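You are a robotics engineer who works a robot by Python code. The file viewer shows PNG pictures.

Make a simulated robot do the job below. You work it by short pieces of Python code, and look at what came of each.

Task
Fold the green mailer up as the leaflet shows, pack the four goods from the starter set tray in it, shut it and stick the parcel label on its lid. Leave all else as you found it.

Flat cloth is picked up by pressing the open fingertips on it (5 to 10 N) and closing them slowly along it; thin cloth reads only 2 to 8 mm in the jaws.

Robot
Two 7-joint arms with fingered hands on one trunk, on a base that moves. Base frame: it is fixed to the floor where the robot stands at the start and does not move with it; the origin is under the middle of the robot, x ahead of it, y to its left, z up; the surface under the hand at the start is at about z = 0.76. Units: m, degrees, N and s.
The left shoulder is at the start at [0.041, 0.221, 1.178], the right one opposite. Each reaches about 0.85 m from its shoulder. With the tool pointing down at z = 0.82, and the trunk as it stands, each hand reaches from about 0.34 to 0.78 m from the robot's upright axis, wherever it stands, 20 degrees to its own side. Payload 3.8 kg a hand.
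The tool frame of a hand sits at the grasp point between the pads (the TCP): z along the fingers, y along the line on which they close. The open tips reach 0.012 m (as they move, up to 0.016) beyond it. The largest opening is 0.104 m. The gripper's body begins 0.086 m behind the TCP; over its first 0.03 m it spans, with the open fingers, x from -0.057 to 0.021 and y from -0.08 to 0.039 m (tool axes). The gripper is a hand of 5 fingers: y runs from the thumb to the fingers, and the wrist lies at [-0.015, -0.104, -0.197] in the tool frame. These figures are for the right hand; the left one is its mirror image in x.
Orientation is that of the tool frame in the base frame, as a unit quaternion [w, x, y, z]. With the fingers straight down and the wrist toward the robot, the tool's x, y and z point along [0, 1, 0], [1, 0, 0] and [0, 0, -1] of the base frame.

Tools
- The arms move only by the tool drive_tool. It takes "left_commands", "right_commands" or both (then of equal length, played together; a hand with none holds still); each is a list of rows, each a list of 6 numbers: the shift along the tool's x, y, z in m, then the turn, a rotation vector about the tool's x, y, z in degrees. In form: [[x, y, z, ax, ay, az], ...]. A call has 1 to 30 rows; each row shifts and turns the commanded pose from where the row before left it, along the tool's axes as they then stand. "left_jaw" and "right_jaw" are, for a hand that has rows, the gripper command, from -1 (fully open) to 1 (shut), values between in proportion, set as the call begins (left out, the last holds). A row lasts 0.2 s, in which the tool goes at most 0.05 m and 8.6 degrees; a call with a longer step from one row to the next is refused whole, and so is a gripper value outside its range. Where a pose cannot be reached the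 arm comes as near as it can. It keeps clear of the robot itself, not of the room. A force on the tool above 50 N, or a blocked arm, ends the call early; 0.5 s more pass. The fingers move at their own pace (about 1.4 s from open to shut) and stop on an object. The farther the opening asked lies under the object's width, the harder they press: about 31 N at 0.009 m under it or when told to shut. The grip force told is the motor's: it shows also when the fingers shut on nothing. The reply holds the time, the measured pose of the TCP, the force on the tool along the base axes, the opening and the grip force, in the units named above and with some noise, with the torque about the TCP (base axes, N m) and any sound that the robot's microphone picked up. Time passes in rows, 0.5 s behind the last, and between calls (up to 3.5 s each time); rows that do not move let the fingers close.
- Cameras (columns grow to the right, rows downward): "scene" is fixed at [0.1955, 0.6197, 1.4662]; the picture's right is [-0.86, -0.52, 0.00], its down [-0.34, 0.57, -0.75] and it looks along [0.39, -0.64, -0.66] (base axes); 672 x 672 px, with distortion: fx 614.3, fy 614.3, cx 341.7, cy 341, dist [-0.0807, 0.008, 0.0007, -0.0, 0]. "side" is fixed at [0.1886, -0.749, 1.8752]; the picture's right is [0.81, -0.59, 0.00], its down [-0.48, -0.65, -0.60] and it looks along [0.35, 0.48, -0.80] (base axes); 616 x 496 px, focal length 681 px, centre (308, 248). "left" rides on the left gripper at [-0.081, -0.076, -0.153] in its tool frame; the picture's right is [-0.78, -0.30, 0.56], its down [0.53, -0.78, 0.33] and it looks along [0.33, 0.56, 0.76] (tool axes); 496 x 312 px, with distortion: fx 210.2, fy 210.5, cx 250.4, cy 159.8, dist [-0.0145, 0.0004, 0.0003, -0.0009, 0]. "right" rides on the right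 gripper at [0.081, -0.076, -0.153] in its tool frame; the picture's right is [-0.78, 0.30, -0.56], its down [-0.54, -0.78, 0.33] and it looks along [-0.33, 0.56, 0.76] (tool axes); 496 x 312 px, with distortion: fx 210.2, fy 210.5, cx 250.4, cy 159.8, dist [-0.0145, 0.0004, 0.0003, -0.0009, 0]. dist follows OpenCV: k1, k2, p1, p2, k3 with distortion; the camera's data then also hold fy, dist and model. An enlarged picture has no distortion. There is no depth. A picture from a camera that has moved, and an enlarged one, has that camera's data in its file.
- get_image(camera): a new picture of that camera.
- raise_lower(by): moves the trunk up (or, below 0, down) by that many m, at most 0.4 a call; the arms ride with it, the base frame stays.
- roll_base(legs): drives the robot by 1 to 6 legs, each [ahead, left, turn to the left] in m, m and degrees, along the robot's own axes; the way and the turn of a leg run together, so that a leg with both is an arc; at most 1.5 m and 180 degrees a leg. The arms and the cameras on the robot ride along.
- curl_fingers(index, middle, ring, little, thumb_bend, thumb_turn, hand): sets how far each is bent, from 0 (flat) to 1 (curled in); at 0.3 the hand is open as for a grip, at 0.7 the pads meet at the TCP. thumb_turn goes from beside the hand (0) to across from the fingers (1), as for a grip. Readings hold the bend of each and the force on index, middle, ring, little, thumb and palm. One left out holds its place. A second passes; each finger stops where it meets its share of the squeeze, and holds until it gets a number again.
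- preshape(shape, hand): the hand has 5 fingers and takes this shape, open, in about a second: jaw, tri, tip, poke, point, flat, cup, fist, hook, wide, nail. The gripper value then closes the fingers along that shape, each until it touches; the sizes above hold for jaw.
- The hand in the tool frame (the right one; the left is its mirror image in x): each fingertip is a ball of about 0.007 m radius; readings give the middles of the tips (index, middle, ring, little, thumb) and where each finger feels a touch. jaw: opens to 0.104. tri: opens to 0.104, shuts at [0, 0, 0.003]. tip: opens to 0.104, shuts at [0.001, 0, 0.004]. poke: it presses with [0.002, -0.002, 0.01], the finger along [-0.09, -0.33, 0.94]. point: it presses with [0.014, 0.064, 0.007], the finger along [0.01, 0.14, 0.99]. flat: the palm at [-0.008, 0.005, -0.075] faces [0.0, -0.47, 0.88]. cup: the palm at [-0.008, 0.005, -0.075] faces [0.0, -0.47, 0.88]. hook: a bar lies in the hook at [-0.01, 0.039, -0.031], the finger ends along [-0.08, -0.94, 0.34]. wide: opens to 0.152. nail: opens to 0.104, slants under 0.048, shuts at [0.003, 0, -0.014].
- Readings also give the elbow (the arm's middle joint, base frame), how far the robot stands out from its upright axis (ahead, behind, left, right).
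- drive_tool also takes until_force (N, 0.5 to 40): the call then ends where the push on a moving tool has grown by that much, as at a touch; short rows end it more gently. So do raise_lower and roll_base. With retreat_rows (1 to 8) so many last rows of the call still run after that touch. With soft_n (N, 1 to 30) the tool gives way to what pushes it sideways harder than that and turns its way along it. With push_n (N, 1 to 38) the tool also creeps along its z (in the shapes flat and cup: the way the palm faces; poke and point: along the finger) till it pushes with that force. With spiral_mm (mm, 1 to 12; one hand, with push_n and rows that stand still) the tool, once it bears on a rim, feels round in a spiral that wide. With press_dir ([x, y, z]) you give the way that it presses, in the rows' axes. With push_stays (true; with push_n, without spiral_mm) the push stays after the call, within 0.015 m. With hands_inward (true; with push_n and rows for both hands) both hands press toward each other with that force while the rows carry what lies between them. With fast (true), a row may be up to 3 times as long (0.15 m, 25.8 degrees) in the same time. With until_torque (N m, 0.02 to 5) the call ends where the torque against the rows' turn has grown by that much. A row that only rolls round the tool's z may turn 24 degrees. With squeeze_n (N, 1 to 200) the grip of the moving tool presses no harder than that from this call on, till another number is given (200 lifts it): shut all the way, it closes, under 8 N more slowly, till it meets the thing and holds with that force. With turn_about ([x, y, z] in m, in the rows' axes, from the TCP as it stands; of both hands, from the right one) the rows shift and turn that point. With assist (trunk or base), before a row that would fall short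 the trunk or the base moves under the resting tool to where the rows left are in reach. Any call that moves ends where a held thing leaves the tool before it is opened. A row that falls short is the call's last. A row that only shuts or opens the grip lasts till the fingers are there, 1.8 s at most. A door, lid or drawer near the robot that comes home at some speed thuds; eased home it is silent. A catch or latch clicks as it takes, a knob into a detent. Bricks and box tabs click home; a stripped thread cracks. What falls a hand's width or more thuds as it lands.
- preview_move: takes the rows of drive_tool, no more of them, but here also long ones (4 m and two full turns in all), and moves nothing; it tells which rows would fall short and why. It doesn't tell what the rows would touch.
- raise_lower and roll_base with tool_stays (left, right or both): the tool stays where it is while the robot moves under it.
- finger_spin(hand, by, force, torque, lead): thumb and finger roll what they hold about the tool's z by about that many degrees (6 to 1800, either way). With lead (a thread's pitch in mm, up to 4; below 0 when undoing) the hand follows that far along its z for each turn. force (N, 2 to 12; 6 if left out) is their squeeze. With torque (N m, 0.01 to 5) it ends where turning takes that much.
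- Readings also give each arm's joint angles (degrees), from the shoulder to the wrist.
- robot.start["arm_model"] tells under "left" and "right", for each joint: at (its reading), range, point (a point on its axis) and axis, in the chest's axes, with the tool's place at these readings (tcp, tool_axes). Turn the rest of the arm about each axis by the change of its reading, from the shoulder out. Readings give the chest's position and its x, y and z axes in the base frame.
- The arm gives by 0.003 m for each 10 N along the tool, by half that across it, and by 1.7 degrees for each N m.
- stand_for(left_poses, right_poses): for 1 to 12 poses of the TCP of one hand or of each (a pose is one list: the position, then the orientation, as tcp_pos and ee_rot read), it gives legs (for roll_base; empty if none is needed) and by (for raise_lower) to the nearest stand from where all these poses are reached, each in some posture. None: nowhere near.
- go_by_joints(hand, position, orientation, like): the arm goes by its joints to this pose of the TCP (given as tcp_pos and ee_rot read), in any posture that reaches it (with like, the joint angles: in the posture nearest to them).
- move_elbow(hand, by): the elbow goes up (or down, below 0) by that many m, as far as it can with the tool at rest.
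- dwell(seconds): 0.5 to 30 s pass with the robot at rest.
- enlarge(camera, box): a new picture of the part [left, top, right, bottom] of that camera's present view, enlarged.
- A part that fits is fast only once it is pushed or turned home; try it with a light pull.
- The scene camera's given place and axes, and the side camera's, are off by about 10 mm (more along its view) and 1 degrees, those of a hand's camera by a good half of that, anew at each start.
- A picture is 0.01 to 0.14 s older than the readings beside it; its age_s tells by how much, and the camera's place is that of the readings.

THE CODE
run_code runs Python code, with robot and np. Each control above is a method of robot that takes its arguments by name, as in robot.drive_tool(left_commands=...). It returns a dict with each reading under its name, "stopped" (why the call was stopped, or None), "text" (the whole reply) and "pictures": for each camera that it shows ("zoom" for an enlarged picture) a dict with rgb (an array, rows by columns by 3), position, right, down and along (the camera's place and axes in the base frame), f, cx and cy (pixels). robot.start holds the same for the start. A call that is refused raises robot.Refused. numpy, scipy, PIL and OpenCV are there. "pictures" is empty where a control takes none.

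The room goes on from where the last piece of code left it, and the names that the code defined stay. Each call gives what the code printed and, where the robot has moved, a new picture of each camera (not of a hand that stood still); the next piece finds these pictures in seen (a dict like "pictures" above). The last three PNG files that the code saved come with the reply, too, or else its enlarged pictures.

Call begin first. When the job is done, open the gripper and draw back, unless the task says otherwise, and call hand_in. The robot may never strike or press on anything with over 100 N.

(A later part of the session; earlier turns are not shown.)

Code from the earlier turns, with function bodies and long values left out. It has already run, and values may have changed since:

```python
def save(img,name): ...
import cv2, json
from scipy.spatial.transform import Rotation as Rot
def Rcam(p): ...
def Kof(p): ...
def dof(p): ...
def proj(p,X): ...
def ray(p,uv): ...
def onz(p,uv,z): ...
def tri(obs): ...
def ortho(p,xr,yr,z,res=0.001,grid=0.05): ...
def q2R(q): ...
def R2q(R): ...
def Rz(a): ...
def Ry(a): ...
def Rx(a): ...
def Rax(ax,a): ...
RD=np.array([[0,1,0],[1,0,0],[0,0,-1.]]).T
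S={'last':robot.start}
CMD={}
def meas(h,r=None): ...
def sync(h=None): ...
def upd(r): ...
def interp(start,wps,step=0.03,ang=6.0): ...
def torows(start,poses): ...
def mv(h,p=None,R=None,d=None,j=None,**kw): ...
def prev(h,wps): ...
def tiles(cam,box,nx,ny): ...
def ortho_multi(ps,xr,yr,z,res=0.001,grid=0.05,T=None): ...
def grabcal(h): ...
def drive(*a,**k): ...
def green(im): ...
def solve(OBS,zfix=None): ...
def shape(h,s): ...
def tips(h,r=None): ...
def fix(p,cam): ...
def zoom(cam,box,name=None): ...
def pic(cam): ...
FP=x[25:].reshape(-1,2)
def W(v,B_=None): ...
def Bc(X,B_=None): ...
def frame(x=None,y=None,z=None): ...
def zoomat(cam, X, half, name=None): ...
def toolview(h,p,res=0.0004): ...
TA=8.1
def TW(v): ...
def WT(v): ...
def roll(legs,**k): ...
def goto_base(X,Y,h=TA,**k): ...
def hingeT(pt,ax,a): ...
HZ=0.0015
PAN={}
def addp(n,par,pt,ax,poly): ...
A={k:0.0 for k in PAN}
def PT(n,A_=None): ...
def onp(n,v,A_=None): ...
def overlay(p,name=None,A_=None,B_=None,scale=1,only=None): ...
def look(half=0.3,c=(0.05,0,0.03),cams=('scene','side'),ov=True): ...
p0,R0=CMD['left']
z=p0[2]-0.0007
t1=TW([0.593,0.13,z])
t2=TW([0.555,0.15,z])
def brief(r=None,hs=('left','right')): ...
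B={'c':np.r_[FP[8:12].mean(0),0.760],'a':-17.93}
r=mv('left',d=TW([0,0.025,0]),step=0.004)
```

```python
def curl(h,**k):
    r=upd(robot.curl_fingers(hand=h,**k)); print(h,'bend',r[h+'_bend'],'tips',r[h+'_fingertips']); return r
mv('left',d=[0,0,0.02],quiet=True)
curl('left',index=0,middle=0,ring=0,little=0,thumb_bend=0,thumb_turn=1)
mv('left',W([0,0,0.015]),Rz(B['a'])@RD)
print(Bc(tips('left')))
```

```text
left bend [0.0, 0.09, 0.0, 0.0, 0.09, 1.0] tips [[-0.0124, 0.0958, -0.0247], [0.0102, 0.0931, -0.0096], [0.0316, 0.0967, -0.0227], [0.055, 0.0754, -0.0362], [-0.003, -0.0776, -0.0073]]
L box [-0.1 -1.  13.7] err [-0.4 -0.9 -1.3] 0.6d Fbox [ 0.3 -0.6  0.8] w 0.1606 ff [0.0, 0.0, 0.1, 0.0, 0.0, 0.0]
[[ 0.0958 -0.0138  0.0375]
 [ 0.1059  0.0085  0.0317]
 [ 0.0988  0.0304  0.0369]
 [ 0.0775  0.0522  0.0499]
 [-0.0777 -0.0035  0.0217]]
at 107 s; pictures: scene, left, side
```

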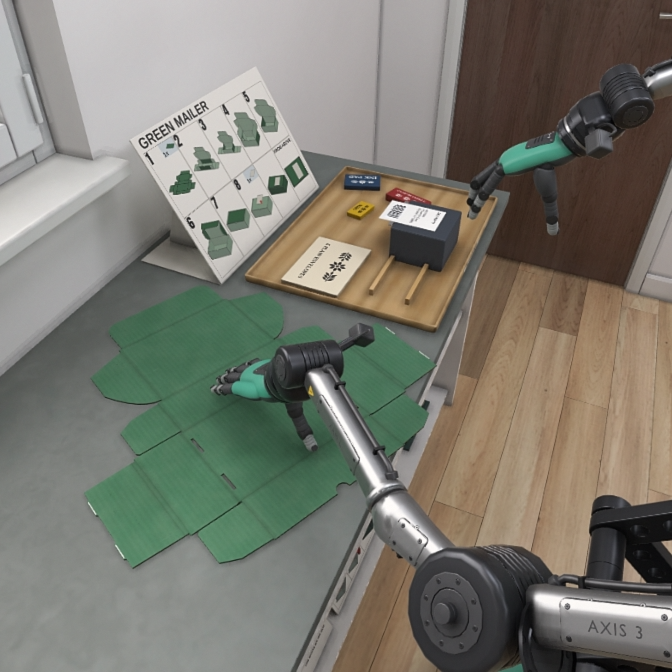

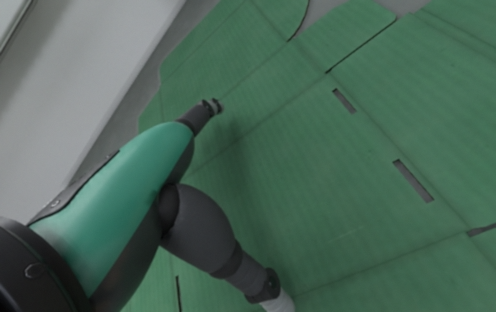

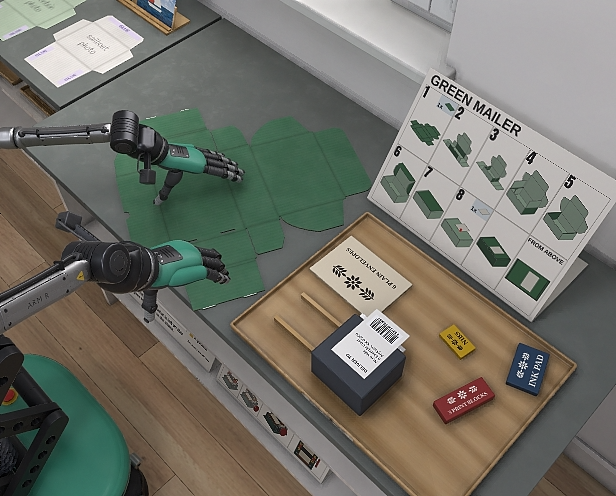

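```python
mv('left',W([-0.01,0,0.008]),Rz(B['a'])@Ry(3.1)@RD)
print(Bc(tips('left')))
r=mv('left',d=[0,0,-0.02],step=0.001,until_force=4)
r=mv('left',d=[0,0,-0.002],step=0.001); print(Bc(tips('left')),r.get('left_touch'))
r=mv('left',d=TW([0,0.025,0]),step=0.004); print(Bc(tips('left')),r.get('left_touch'))
look(0.36,(0.08,0,0));
```

```text
L box [-10.9   0.1   6.6] err [-0.8  0.3 -1.4] 0.7d Fbox [ 0.1 -0.4  1.1] w 0.1606 ff [0.0, 0.1, 0.0, 0.1, 0.0, 0.1]
[[ 0.0863 -0.0128  0.025 ]
 [ 0.096   0.0095  0.0186]
 [ 0.0892  0.0314  0.0242]
 [ 0.0701  0.0537  0.0392]
 [-0.0878 -0.0025  0.019 ]]
L box [-9.6  1.6 -3.2] err [0. 0. 0.] 0.0d Fbox [0.3 1.1 2.5] w 0.1604 ff [0.1, 0.3, 0.0, 0.0, 2.1, 0.0]
  >> stopped in row 14 (left hand): the force on the tool changed by as much as was asked; the commanded pose now lies on the row's line, as far along as the tool got
L box [-9.3 -0.2 -3.6] err [-0.3 -1.8  1.6] 0.5d Fbox [-1.9  1.1  4.8] w 0.1602 ff [0.0, 2.5, 0.0, 0.0, 2.3, 0.0]
[[ 0.0878 -0.0128  0.0152]
 [ 0.0975  0.0105  0.008 ]
 [ 0.0906  0.0314  0.0145]
 [ 0.0714  0.0536  0.0294]
 [-0.088  -0.0116  0.0096]] [None, [0.0111, 0.1066, -0.0129], None, None, [-0.011, -0.0782, -0.0021]]
L box [-19.5  19.2  -2.4] err [-0.5 -5.1  2.8] 0.7d Fbox [-0.3 -2.7  5.8] w 0.1596 ff [0.0, 2.8, 0.0, 0.0, 2.8, 0.1]
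[[ 0.0775  0.006   0.0167]
 [ 0.0857  0.0265  0.0086]
 [ 0.0805  0.0502  0.0159]
 [ 0.0614  0.0726  0.0307]
 [-0.0965  0.0044  0.0109]] [None, [0.0082, 0.105, -0.0112], None, None, [-0.0149, -0.0767, -0.0007]]
at 118 s; pictures: scene, left, side, a.png, b.png
```

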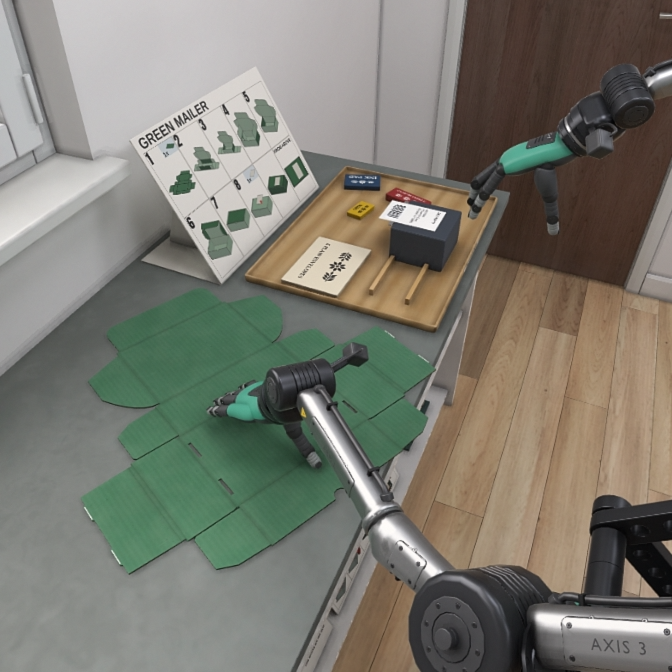

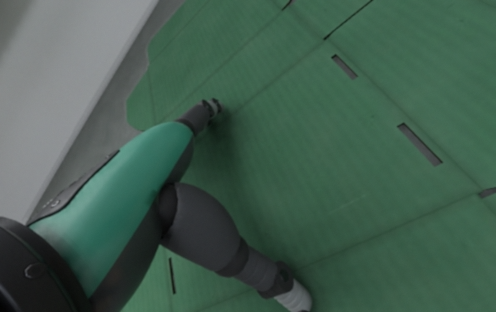

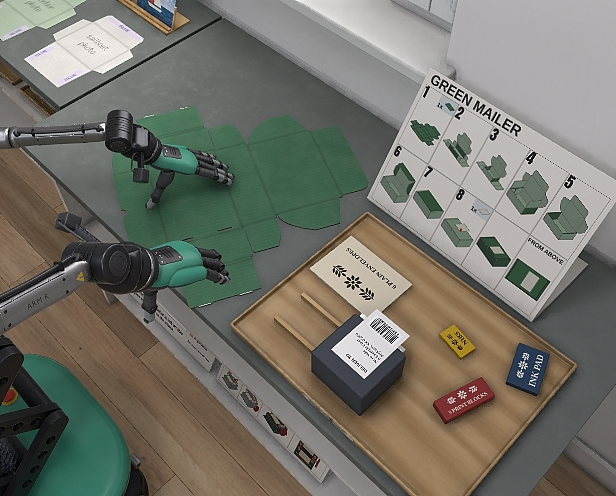

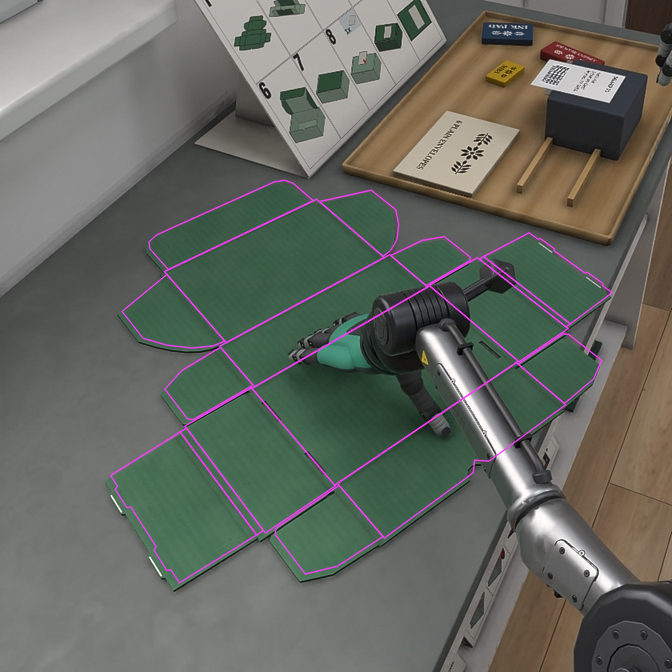

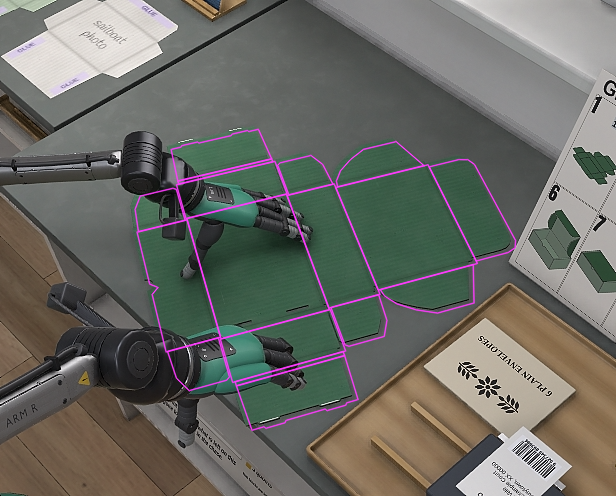

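```python
def gmask(im):
    f=im.astype(np.float32); g=(f[...,1]-0.5*(f[...,0]+f[...,2]))/(f[...,1]+15)
    return np.clip((g-0.06)/0.12,0,1)
def sil(p,A_,B_,ss=1):
    H,Wd=p['rgb'].shape[:2]; m=np.zeros((H,Wd),np.uint8)
    for n in PAN:
        uv=proj(p,W(onp(n,PAN[n][3]+[0,0,0.0008],A_),B_))
        if (uv<-5e3).any(): continue
        cv2.fillPoly(m,[np.round(uv*16).astype(np.int32)],255,cv2.LINE_AA,4)
    return m.astype(np.float32)/255
from scipy.optimize import minimize
def fit(ps,keys=(),pose=True,blur=(6,2),tie=None):
    global B
    gs=[gmask(p['rgb']) for p in ps]
    def unpack(x):
        A_=dict(A); B_=dict(B); i=0
        if pose: B_={'c':B['c']+np.r_[x[0]/1000,x[1]/1000,0],'a':B['a']+x[2]*0.3}; i=3
        for k,v in zip(keys,x[i:]): A_[k]=A[k]+v
        return A_,B_
    x=np.zeros(3*pose+len(keys))
    for s in blur:
        gb=[cv2.GaussianBlur(g,(0,0),s) for g in gs]
        def f(x):
            A_,B_=unpack(x); return sum(float(np.sum(sil(p,A_,B_)*(0.5-g))) for p,g in zip(ps,gb))
        x=minimize(f,x,method='Powell',options=dict(xtol=0.05,ftol=1e-6,maxfev=900,direc=np.eye(len(x))*2)).x
    A_,B=unpack(x); A.update(A_)
    print('B',WT(B['c']),round(B['a'],2),{k:round(A[k],1) for k in keys})
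p0,R0=CMD['left']
d1=TW([0,0.035,0])
r=mv('left',d=d1,step=0.005)
p1=CMD['left'][0]; 
r=mv('left',p1+TW([-0.02,0.025,0]),Rz(18)@R0,step=0.004,ang=1.5)
B={'c':B['c']+TW([-0.02,0.07,0]),'a':B['a']+14}
L=look(0.36,(0.08,0,0)); fit(list(L.values())); overlay(L['scene'],'a.png'); overlay(L['side'],'b.png');
```

```text
L box [-28.2  40.7  -1.7] err [0. 0. 0.] 0.0d Fbox [-0.1  1.3  1.7] w 0.1583 ff [0.0, 0.0, 0.0, 0.0, 2.7, 0.0]
  >> stopped in row 6 (left hand): the held thing left the tool; the commanded pose is now the measured one
L box [-57.4  53.6  -2.4] err [-0.5 -0.6 -0.7] 0.3d Fbox [0.6 1.3 0.7] w 0.159 ff [0.0, 0.1, 0.0, 0.0, 1.5, 0.0]
B [0.5958 0.1059 0.76  ] -20.26 {}
at 125 s; pictures: scene, left, side, a.png, b.png
```

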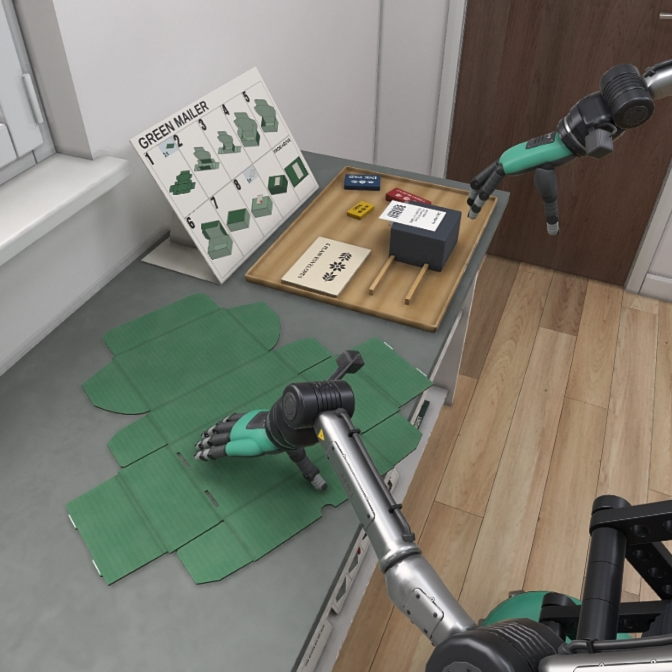

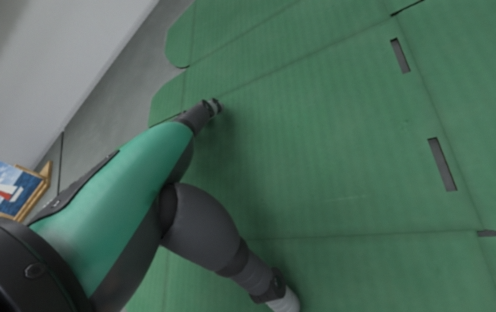

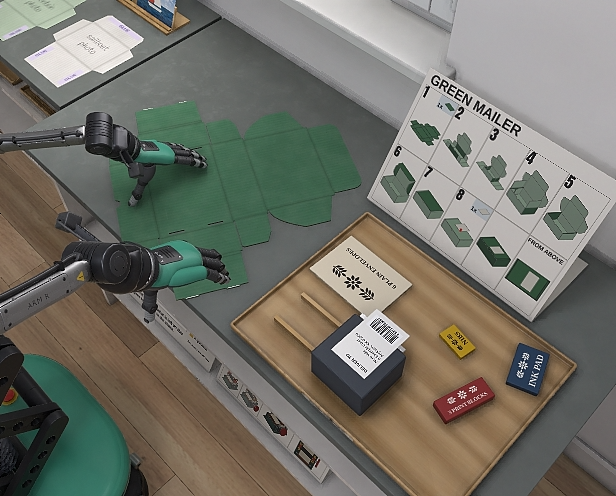

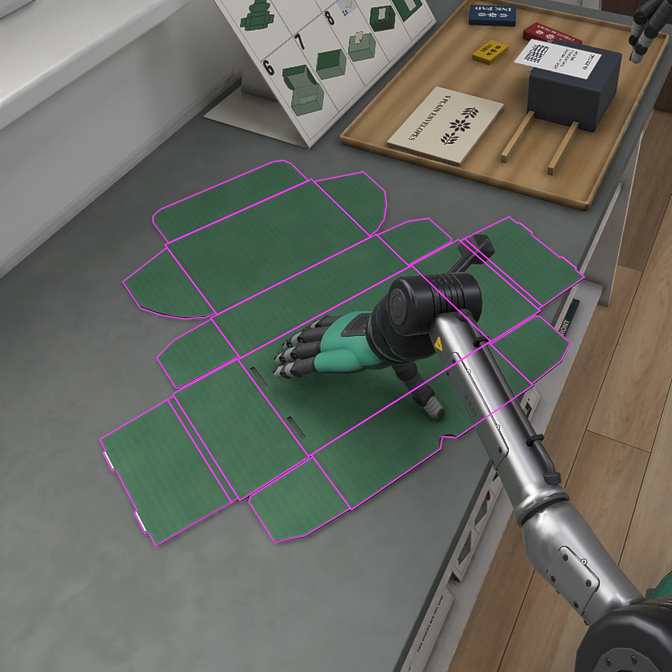

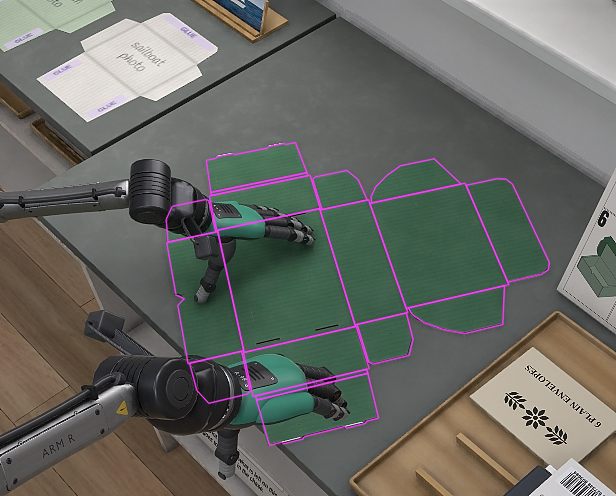

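```python
mv('left',d=[0,0,0.04],quiet=True)
shape('left','flat'); shape('right','flat')
def tcp_for(X,R,off): return np.asarray(X,float)-R@np.asarray(off,float)
OFL=np.array([0.0113,0.104,-0.016]); OFR=OFL*[-1,1,1]
RL=Rz(TA-15)@Ry(5)@RD; RR=Rz(TA+10)@Ry(5)@RD
aL=np.array([0.03,0.14,0]); aR=np.array([0.03,-0.12,0])
drive(L=(tcp_for(W(aL+[0,0,0.03]),RL,OFL),RL),R=(tcp_for(W(aR+[0,0,0.03]),RR,OFR),RR))
print(Bc(tips('left')),Bc(tips('right')))
```

```text
left flat bend [0.0, 0.0, 0.0, 0.0, 0.7, 0.2] tips [[-0.0124, 0.0958, -0.0247], [0.0118, 0.1062, -0.0191], [0.0318, 0.0985, -0.0242], [0.054, 0.0761, -0.0357], [-0.0477, 0.0522, -0.0455]]
right flat bend [0.01, 0.03, 0.05, 0.04, 0.32, 0.07] tips [[0.0109, 0.0946, -0.0224], [-0.0104, 0.1017, -0.0154], [-0.0321, 0.0919, -0.0182], [-0.054, 0.0733, -0.0324], [0.0463, 0.0542, -0.0459]]
L box [-69.8 102.4  24.3] err [-1.  -2.1  1.2] 0.7d Fbox [ 0.9 -0.1 -0.5] w 0.096 ff [0.0, 0.1, 0.1, 0.1, 0.2, 0.1]
R box [ -58.6 -174.    24.2] err [1.5 1.9 1.1] 0.2d Fbox [-0.3  0.3 -0.1] w 0.0003 ff [0.0, 0.0, 0.1, 0.0, 0.0, 0.0]
[[ 0.0278  0.1135  0.0415]
 [ 0.0318  0.1393  0.0351]
 [ 0.0199  0.1571  0.0407]
 [-0.0062  0.1736  0.0538]
 [-0.001   0.0778  0.067 ]] [[ 0.0098 -0.1062  0.0374]
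 [ 0.0326 -0.1169  0.0339]
 [ 0.0392 -0.1393  0.0401]
 [ 0.0345 -0.1693  0.051 ]
 [-0.0361 -0.1062  0.0671]]
at 133 s; pictures: scene, right, left, side
```

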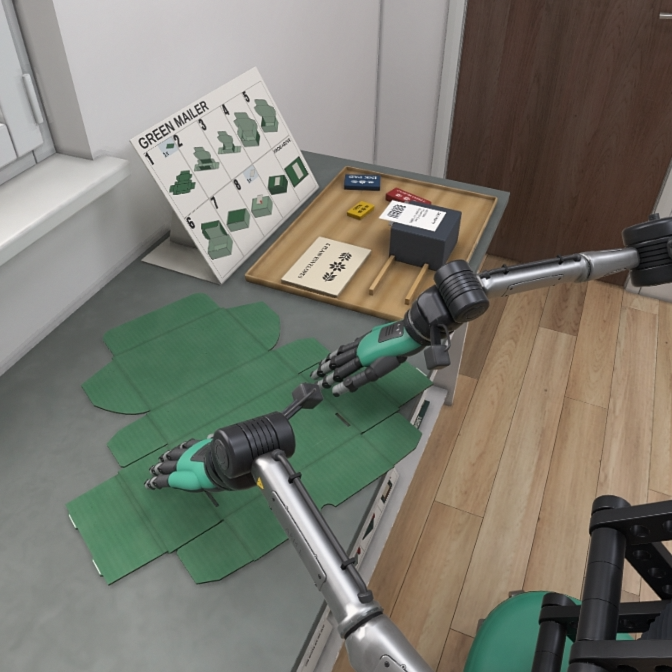

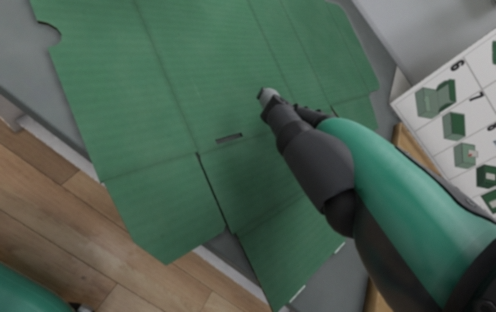

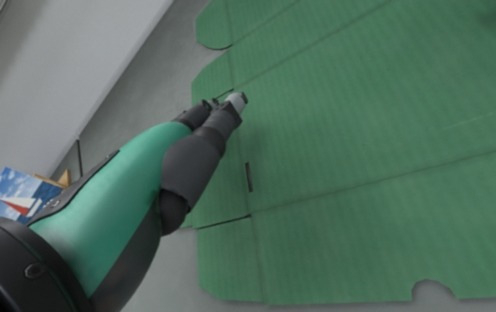

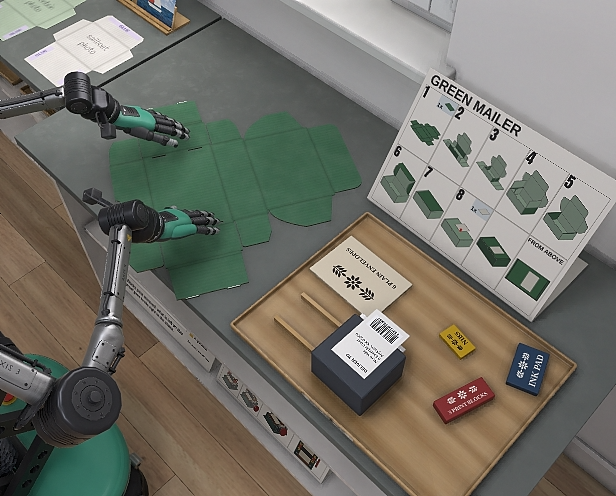

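```python
def both(dl,dr,**k):
    return drive(L=(CMD['left'][0]+np.asarray(dl),CMD['left'][1]),R=(CMD['right'][0]+np.asarray(dr),CMD['right'][1]),**k)
both([0,0,-0.02],[0,0,-0.02],step=0.01,quiet=True)
both([0,0,-0.011],[0,0,-0.010],step=0.002)
def dragto(B1,n=24):
    B0=dict(B); Ls=[];Rs=[]
    (pl,Rl),(pr,Rr)=CMD['left'],CMD['right']
    cl=Bc(pl+Rl@OFL); cr=Bc(pr+Rr@OFR)
    for i in range(1,n+1):
        s=i/n; Bi={'c':B0['c']*(1-s)+B1['c']*s,'a':B0['a']*(1-s)+B1['a']*s}
        Ls.append((tcp_for(W(cl,Bi),Rl,OFL),Rl)); Rs.append((tcp_for(W(cr,Bi),Rr,OFR),Rr))
    return drive(L=Ls,R=Rs,raw=True)
B1={'c':TW([0.56,0.155,0.76]),'a':TA+1.5}
dragto(B1); B=dict(B1)
L=look(0.36,(0.08,0,0)); fit(list(L.values())); overlay(L['scene'],'a.png'); overlay(L['side'],'b.png');
```

```text
L box [-70.3 103.8  -7.1] err [-1.  -0.6  0.8] 1.5d Fbox [-0.2  0.   3.5] w 0.096 ff [0.1, 4.2, 0.0, 0.1, 0.0, 0.0]
R box [ -58.1 -175.    -4.4] err [1.6 0.8 2.5] 0.6d Fbox [-0.4 -1.1  2.3] w 0.0003 ff [0.1, 2.8, 0.0, 0.1, 0.1, 0.1]
L box [-196.6  126.8   -4.6] err [ 1.2 -1.   3.3] 1.4d Fbox [2.8 0.1 5.5] w 0.096 ff [0.0, 4.8, 0.0, 0.1, 0.0, 0.0]
R box [ -55.2 -118.3   -5.2] err [ 3.3 -0.3  1.7] 1.3d Fbox [ 0.4 -2.1  4.3] w 0.0003 ff [0.0, 5.2, 0.0, 0.1, 0.0, 0.0]
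B [0.5818 0.1316 0.76  ] -7.07 {}
at 141 s; pictures: scene, right, left, side, a.png, b.png
```

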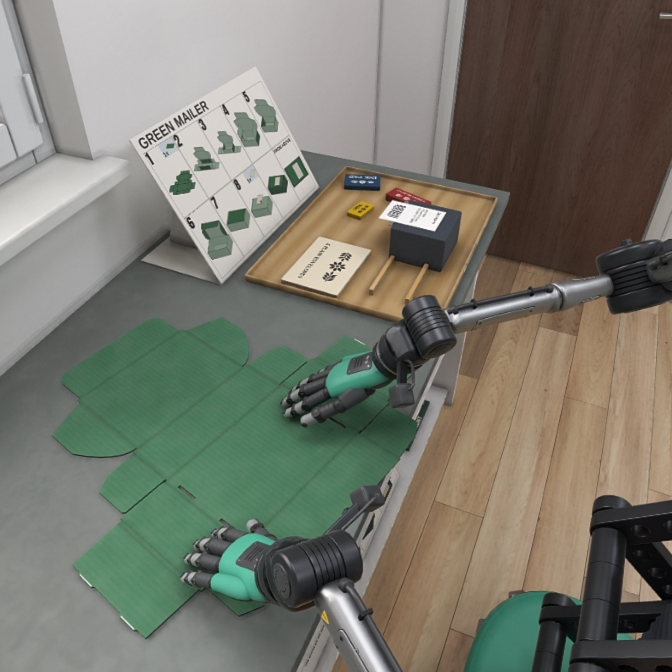

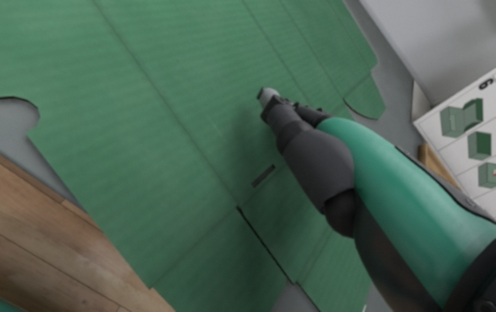

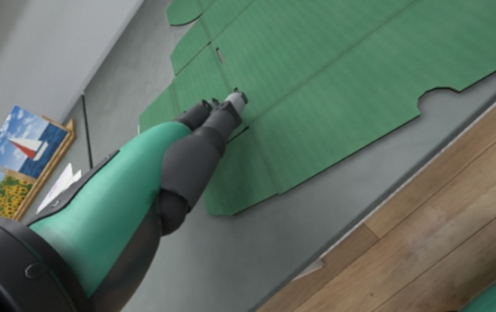

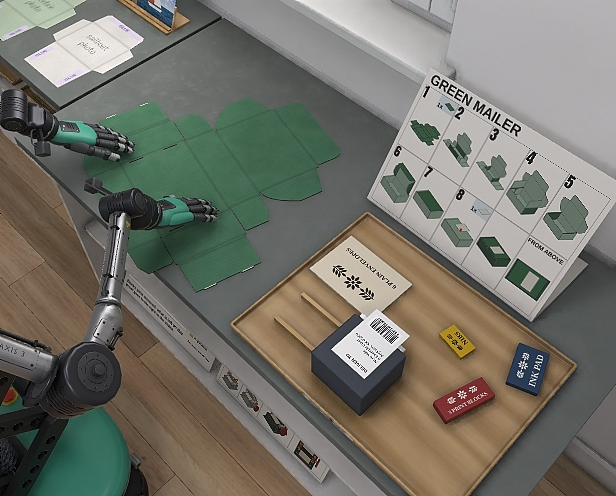

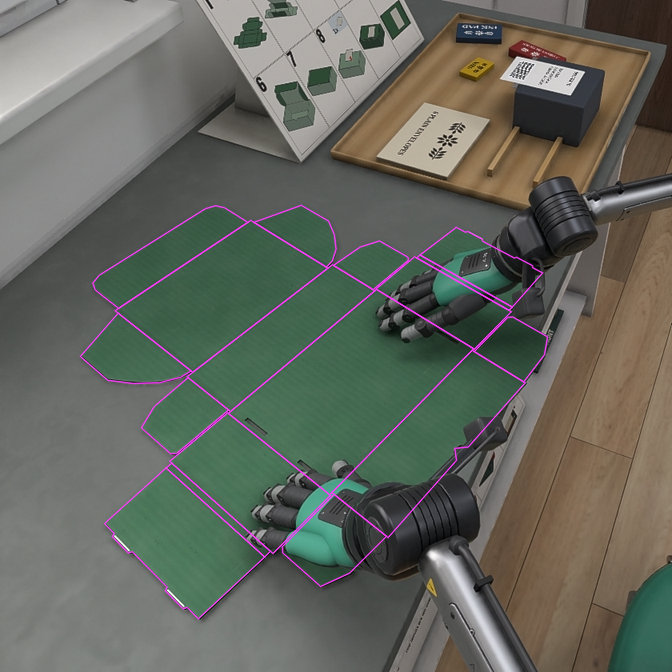

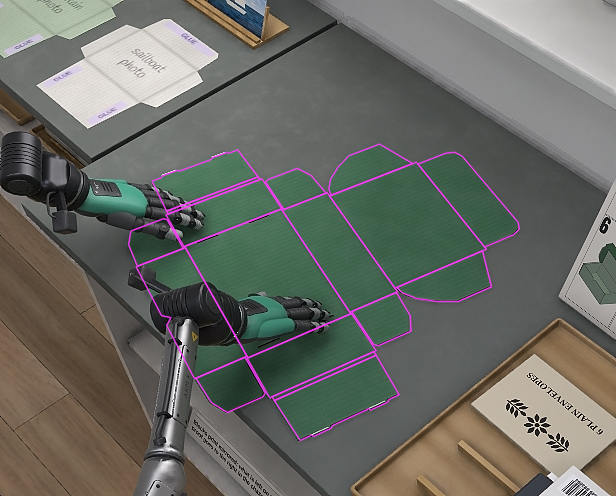

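```python
both([0,0,0.025],[0,0,0.025],quiet=True)
aL=np.array([0.09,0.15,0]); aR=np.array([-0.01,-0.16,0])
drive(L=(tcp_for(W(aL+[0,0,0.025]),RL,OFL),RL),R=(tcp_for(W(aR+[0,0,0.025]),RR,OFR),RR),quiet=True)
both([0,0,-0.029],[0,0,-0.029],step=0.003)
Bt={'c':TW([0.555,0.15,0.76]),'a':TA}
B0=dict(B)
B1={'c':B['c']+(Bt['c']-B['c'])*1.6,'a':B['a']+(Bt['a']-B['a'])*1.6}
dragto(B1,28); B=dict(Bt)
L=look(0.36,(0.08,0,0)); fit(list(L.values())); overlay(L['scene'],'a.png'); overlay(L['side'],'b.png');
```

```text
L box [-15.7 137.8  -9.6] err [-0.8 -0.5  1.3] 1.1d Fbox [-0.9  0.1  4.2] w 0.096 ff [0.8, 3.2, 0.9, 0.1, 0.0, 0.0]
R box [-109.6 -192.8   -6.2] err [0.4 1.5 4.7] 1.3d Fbox [-2.3 -0.9  6. ] w 0.0003 ff [0.0, 6.1, 0.0, 0.0, 0.1, 0.1]
L box [-131.3  178.1   -7.8] err [ 2.2 -1.5  3.1] 2.3d Fbox [ 2.3 -1.2  8.1] w 0.096 ff [0.0, 8.0, 0.1, 0.0, 0.1, 0.1]
R box [ -90.6 -165.6   -5.9] err [1.8 1.4 5. ] 1.8d Fbox [-0.9 -2.1  8.4] w 0.0003 ff [0.1, 7.6, 0.0, 0.0, 0.0, 0.0]
B [0.5515 0.1532 0.76  ] 9.79 {}
at 152 s; pictures: scene, right, left, side, a.png, b.png
```

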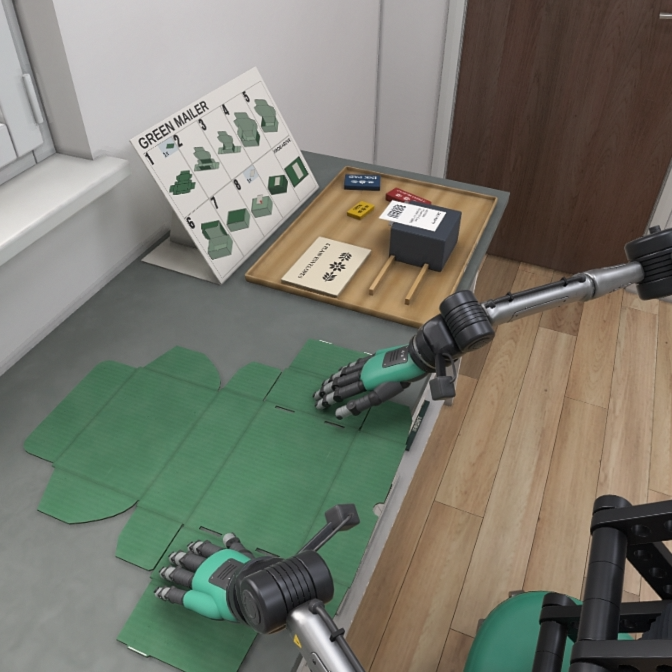

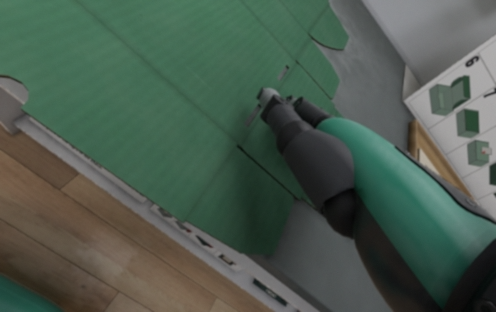

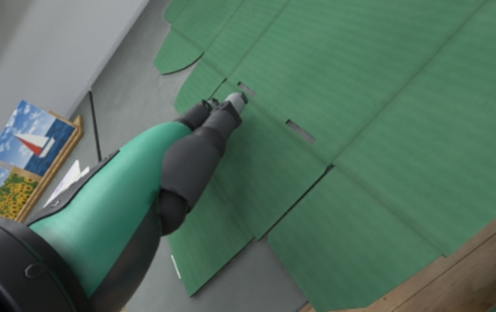

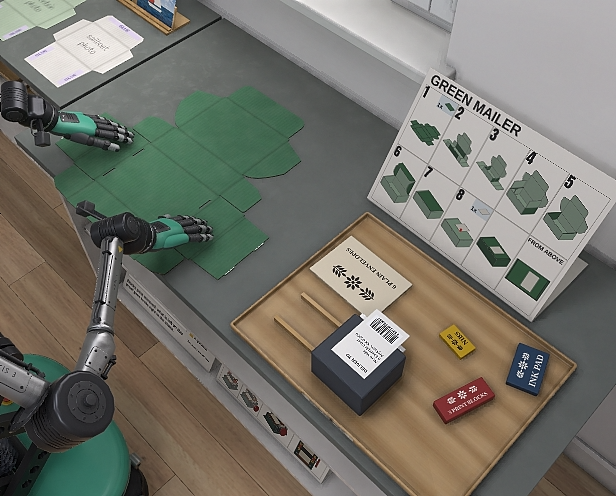

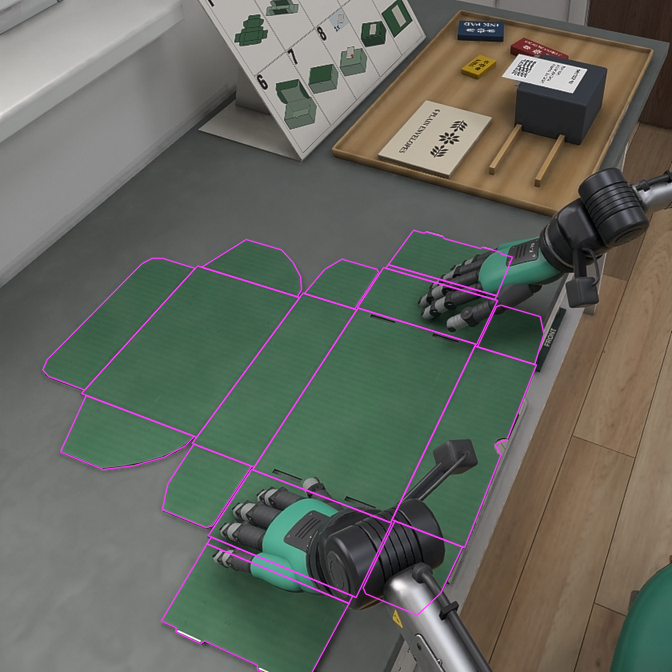

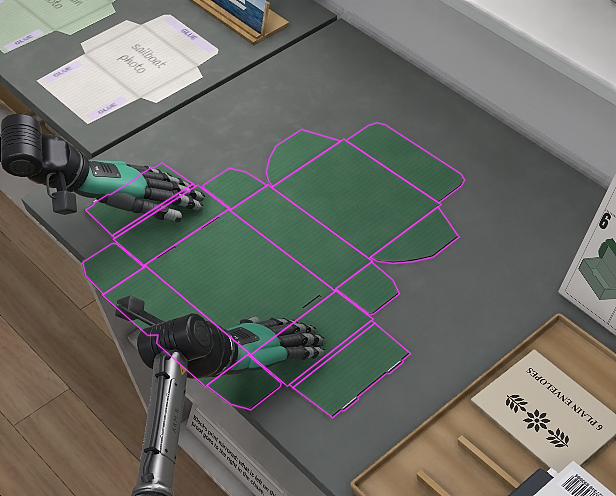

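```python
both([0,0,0.06],[0,0,0.06],quiet=True)
def RB(yaw=0,pitch=0,roll=0):
    # yaw: heading of tool y in the box frame; pitch>0: tool z leans along that heading; roll>0: tool z leans to the left of it
    return Rz(B['a']+yaw)@Ry(-pitch)@Rx(roll)@RD
shape('left','poke'); shape('right','nail')
drive(L=(W([0,0.06,0.05]),RB(-75)),R=(W([-0.13,-0.07,0.06]),RB(0,20)),rj=0.2)
upd(robot.dwell(seconds=0.7)); print(S['last']['right_fingertips'])
curl('right',index=0.95)
upd(robot.dwell(seconds=0.5)); print(S['last']['right_fingertips'])
print(Bc(tips('right')),Bc(tips('left')))
zoomat('scene',meas('right')[0],0.12,'a.png');
```

```text
left poke bend [0.67, 0.9, 0.93, 0.92, 1.0, 0.95] tips [[-0.0017, 0.0073, 0.0053], [0.0089, -0.003, -0.0417], [0.0256, -0.0059, -0.0519], [0.0395, -0.0079, -0.056], [-0.0098, 0.0013, -0.0388]]
right nail bend [0.31, 0.92, 0.93, 0.92, 0.33, 0.93] tips [[0.0008, 0.0588, 0.0017], [-0.0091, -0.0026, -0.0451], [-0.0245, -0.0075, -0.0515], [-0.0375, -0.0093, -0.0549], [0.0056, -0.0537, 0.0032]]
L box [-0.2 60.4 48.5] err [-0.2  0.3 -1.5] 0.5d Fbox [-0.1 -0.2  0.7] w 0.0002 ff [0.0, 0.0, 0.1, 0.0, 0.0, 0.0]
R box [-128.5  -68.5   59.1] err [ 1.3  1.8 -0.9] 0.3d Fbox [0.4 0.  0.8] w 0.0417 ff [0.0, 0.0, 0.0, 0.0, 0.0, 0.0]
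[[0.0011, 0.0283, -0.0132], [-0.0087, -0.0048, -0.0471], [-0.0256, -0.0072, -0.0548], [-0.0373, -0.0073, -0.0624], [0.0013, -0.0287, -0.0147]]
right bend [0.86, 0.93, 0.95, 0.96, 0.42, 1.0] tips [[0.0057, -0.0046, -0.0338], [-0.0087, -0.0048, -0.0471], [-0.0256, -0.0072, -0.0548], [-0.0373, -0.0073, -0.0624], [0.0013, -0.0287, -0.0147]]
[[0.0052, -0.0116, -0.0483], [-0.0087, -0.0048, -0.0471], [-0.0256, -0.0072, -0.0548], [-0.0373, -0.0073, -0.0624], [0.0013, -0.0287, -0.0147]]
[[-0.1559 -0.0634  0.1002]
 [-0.1491 -0.0773  0.1015]
 [-0.154  -0.0942  0.1079]
 [-0.1567 -0.1058  0.1151]
 [-0.1603 -0.0674  0.0628]] [[-0.0025  0.0589  0.0445]
 [ 0.0077  0.0669  0.0949]
 [ 0.0219  0.074   0.103 ]
 [ 0.0339  0.0779  0.1099]
 [-0.0079  0.0613  0.0887]]
at 160 s; pictures: scene, right, left, side, a.png
```

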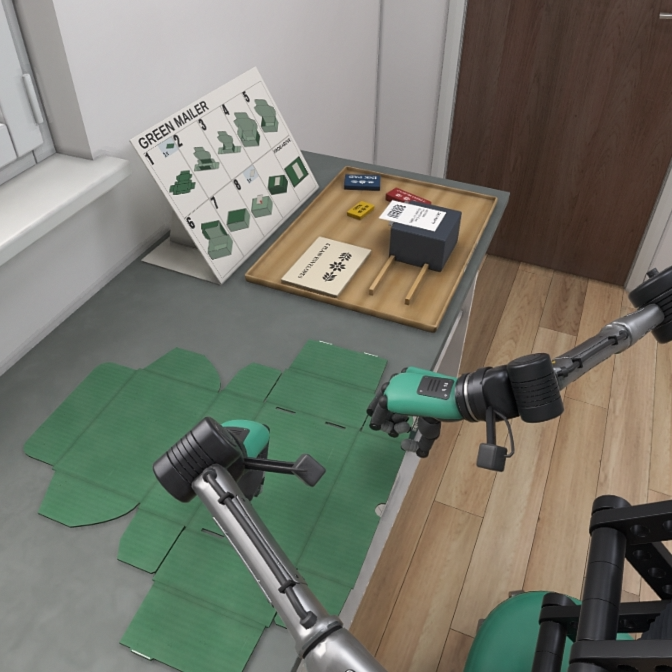

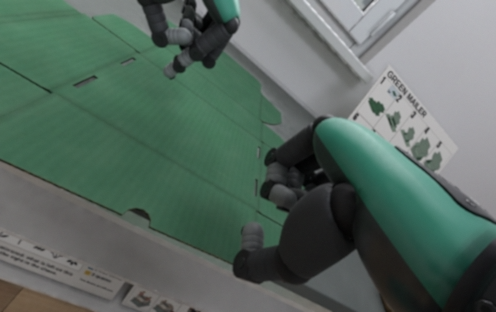

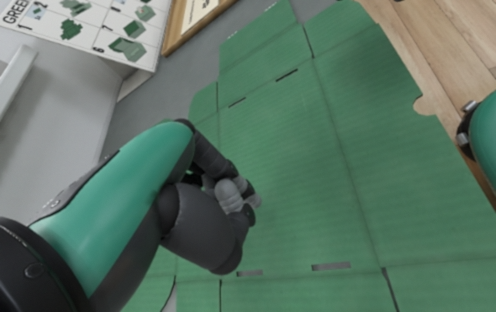

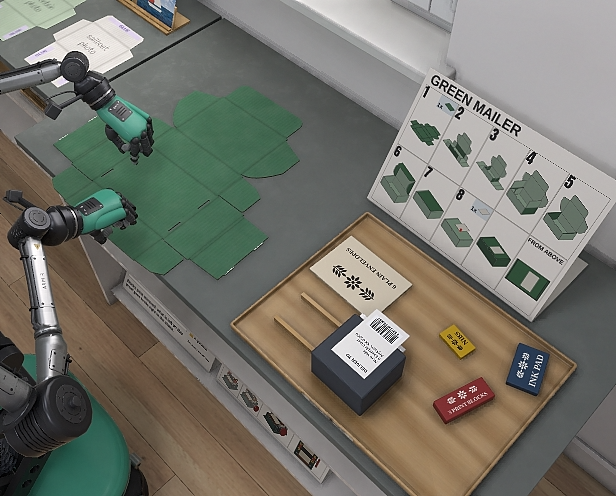

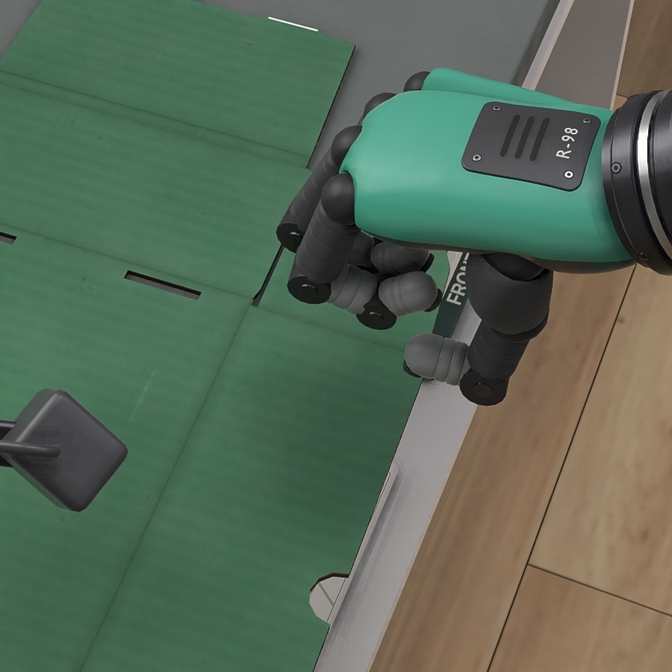

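```python
def press(h,n=8,depth=0.03,**k):
    p,R=CMD[h]
    r=mv(h,d=[0,0,-depth],step=0.002,until_force=3,quiet=True)
    a={h+'_commands':[[0]*6]*6}
    r=upd(robot.drive_tool(push_n=n,push_stays=True,**a,**k)); sync(h); brief(r,(h,)); return r
mv('left',W([-0.005,0.06,0.022]),quiet=True)
press('left',8)
TH=np.array([0.0013,-0.0287,-0.0147])
Rt=RB(0,30)
def wallpt(phi,rho,y,off=0.0085):
    f=np.radians(phi); return np.array([-0.0765-rho*np.cos(f)-off*np.sin(f),y,0.0015+rho*np.sin(f)-off*np.cos(f)])
def at(h,Xb,R,off): return (tcp_for(W(Xb),R,off),R)
drive(R=[at('right',[-0.172,-0.045,0.03],Rt,TH),at('right',[-0.172,-0.045,-0.010],Rt,TH)],step=0.015)
drive(R=[at('right',[-0.148,-0.045,-0.010],Rt,TH)],step=0.004,until_force=4)
print(Bc(tips('right')))
zoomat('right',W([-0.148,-0.045,0]),0.05,'a.png');
```

```text
L box [-6.9 59.6 14.7] err [0. 0. 0.] 0.0d Fbox [-1.9 -1.2  8.7] w 0.0002 ff [8.9, 0.0, 0.1, 0.1, 0.0, 0.0]
R box [-138.3  -44.4   -9. ] err [ 1.1  2.2 -0.6] 0.3d Fbox [-0.4 -0.2 -0.1] w 0.0232 ff [0.0, 0.0, 0.0, 0.0, 0.0, 0.0]
R box [-114.7  -45.1   -8.7] err [ 0.9  1.4 -0.3] 0.3d Fbox [-0.1  0.6 -0.3] w 0.0232 ff [0.0, 0.0, 0.0, 0.0, 0.0, 0.1]
[[-0.1499 -0.0404  0.0282]
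 [-0.1426 -0.0538  0.0295]
 [-0.1486 -0.0707  0.035 ]
 [-0.1525 -0.0824  0.0415]
 [-0.1469 -0.0437 -0.0105]]
at 168 s; pictures: scene, right, left, side, a.png
```

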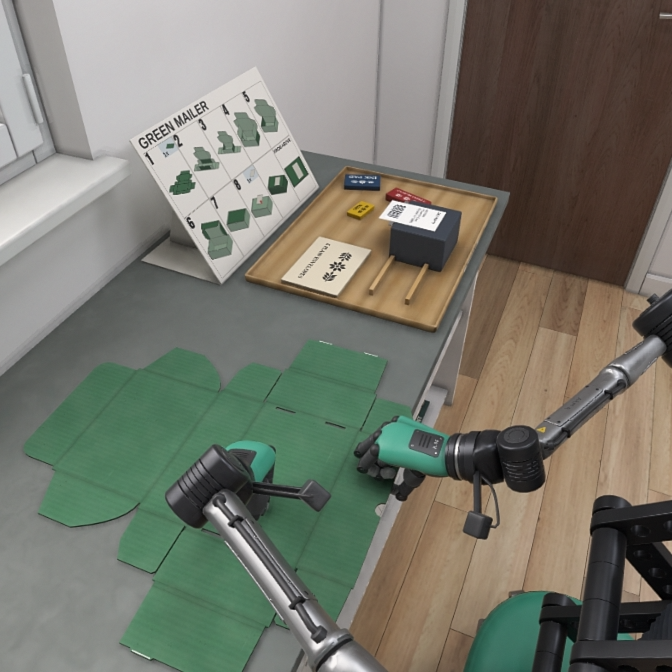

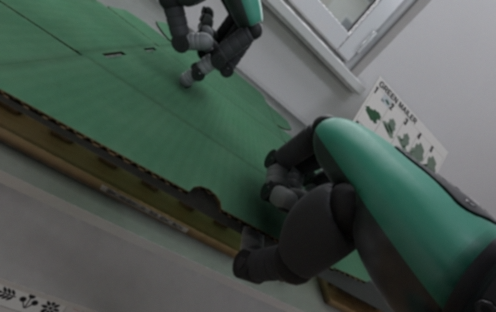

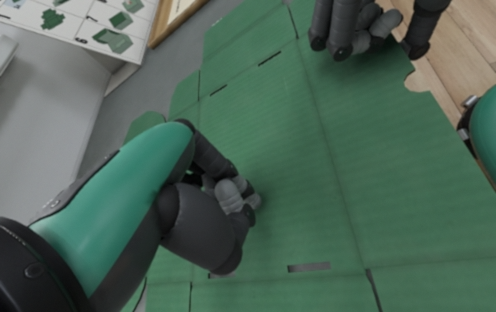

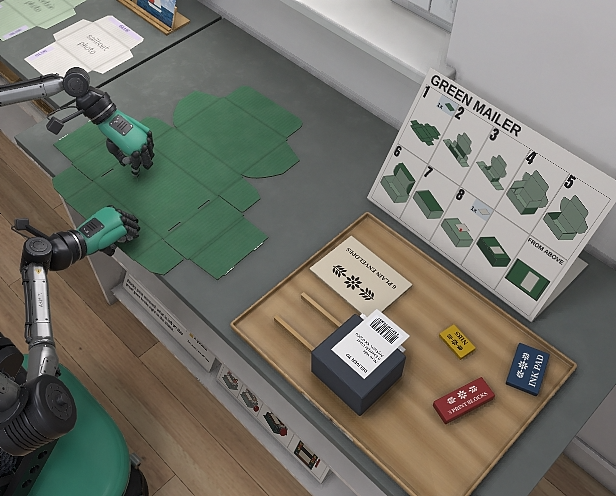

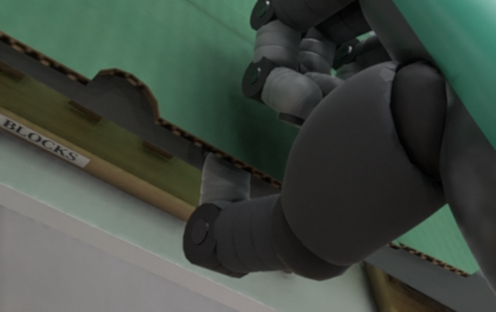

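```python
for phi,rho in ((5,0.0715),(12,0.0715),(20,0.069),(30,0.065),(45,0.062)):
    r=drive(R=[at('right',wallpt(phi,rho,-0.045),Rt,TH)],step=0.004,quiet=True)
    print(phi,r['right_finger forces'],np.round(np.array(r['right_force'])@Rz(B['a']),1),r['left_finger forces'][0],Bc(tips('right'))[4],r['stopped'])
A['F']=45
look(0.22,(-0.03,0,0.03));
```

```text
5 [0.0, 0.0, 0.0, 0.1, 1.9, 0.1] [ 1.1  0.4 -1.3] 9.0 [-0.147  -0.0441  0.0006] None
12 [0.0, 0.1, 0.1, 0.0, 3.1, 0.1] [ 1.  -0.9 -3.3] 9.1 [-0.1473 -0.0442  0.0064] None
20 [0.0, 0.0, 0.0, 0.1, 4.1, 0.1] [-1.8 -1.1 -3.8] 9.5 [-0.1421 -0.0428  0.0139] None
30 [0.0, 0.1, 0.0, 0.0, 5.0, 0.1] [-2.9 -2.4 -4.1] 10.3 [-0.1384 -0.0446  0.0227] None
45 [0.1, 0.1, 0.0, 0.1, 5.0, 0.1] [-3.5 -2.5 -3.2] 9.7 [-0.1252 -0.045   0.0365] None
at 173 s; pictures: scene, right, side, a.png, b.png
```

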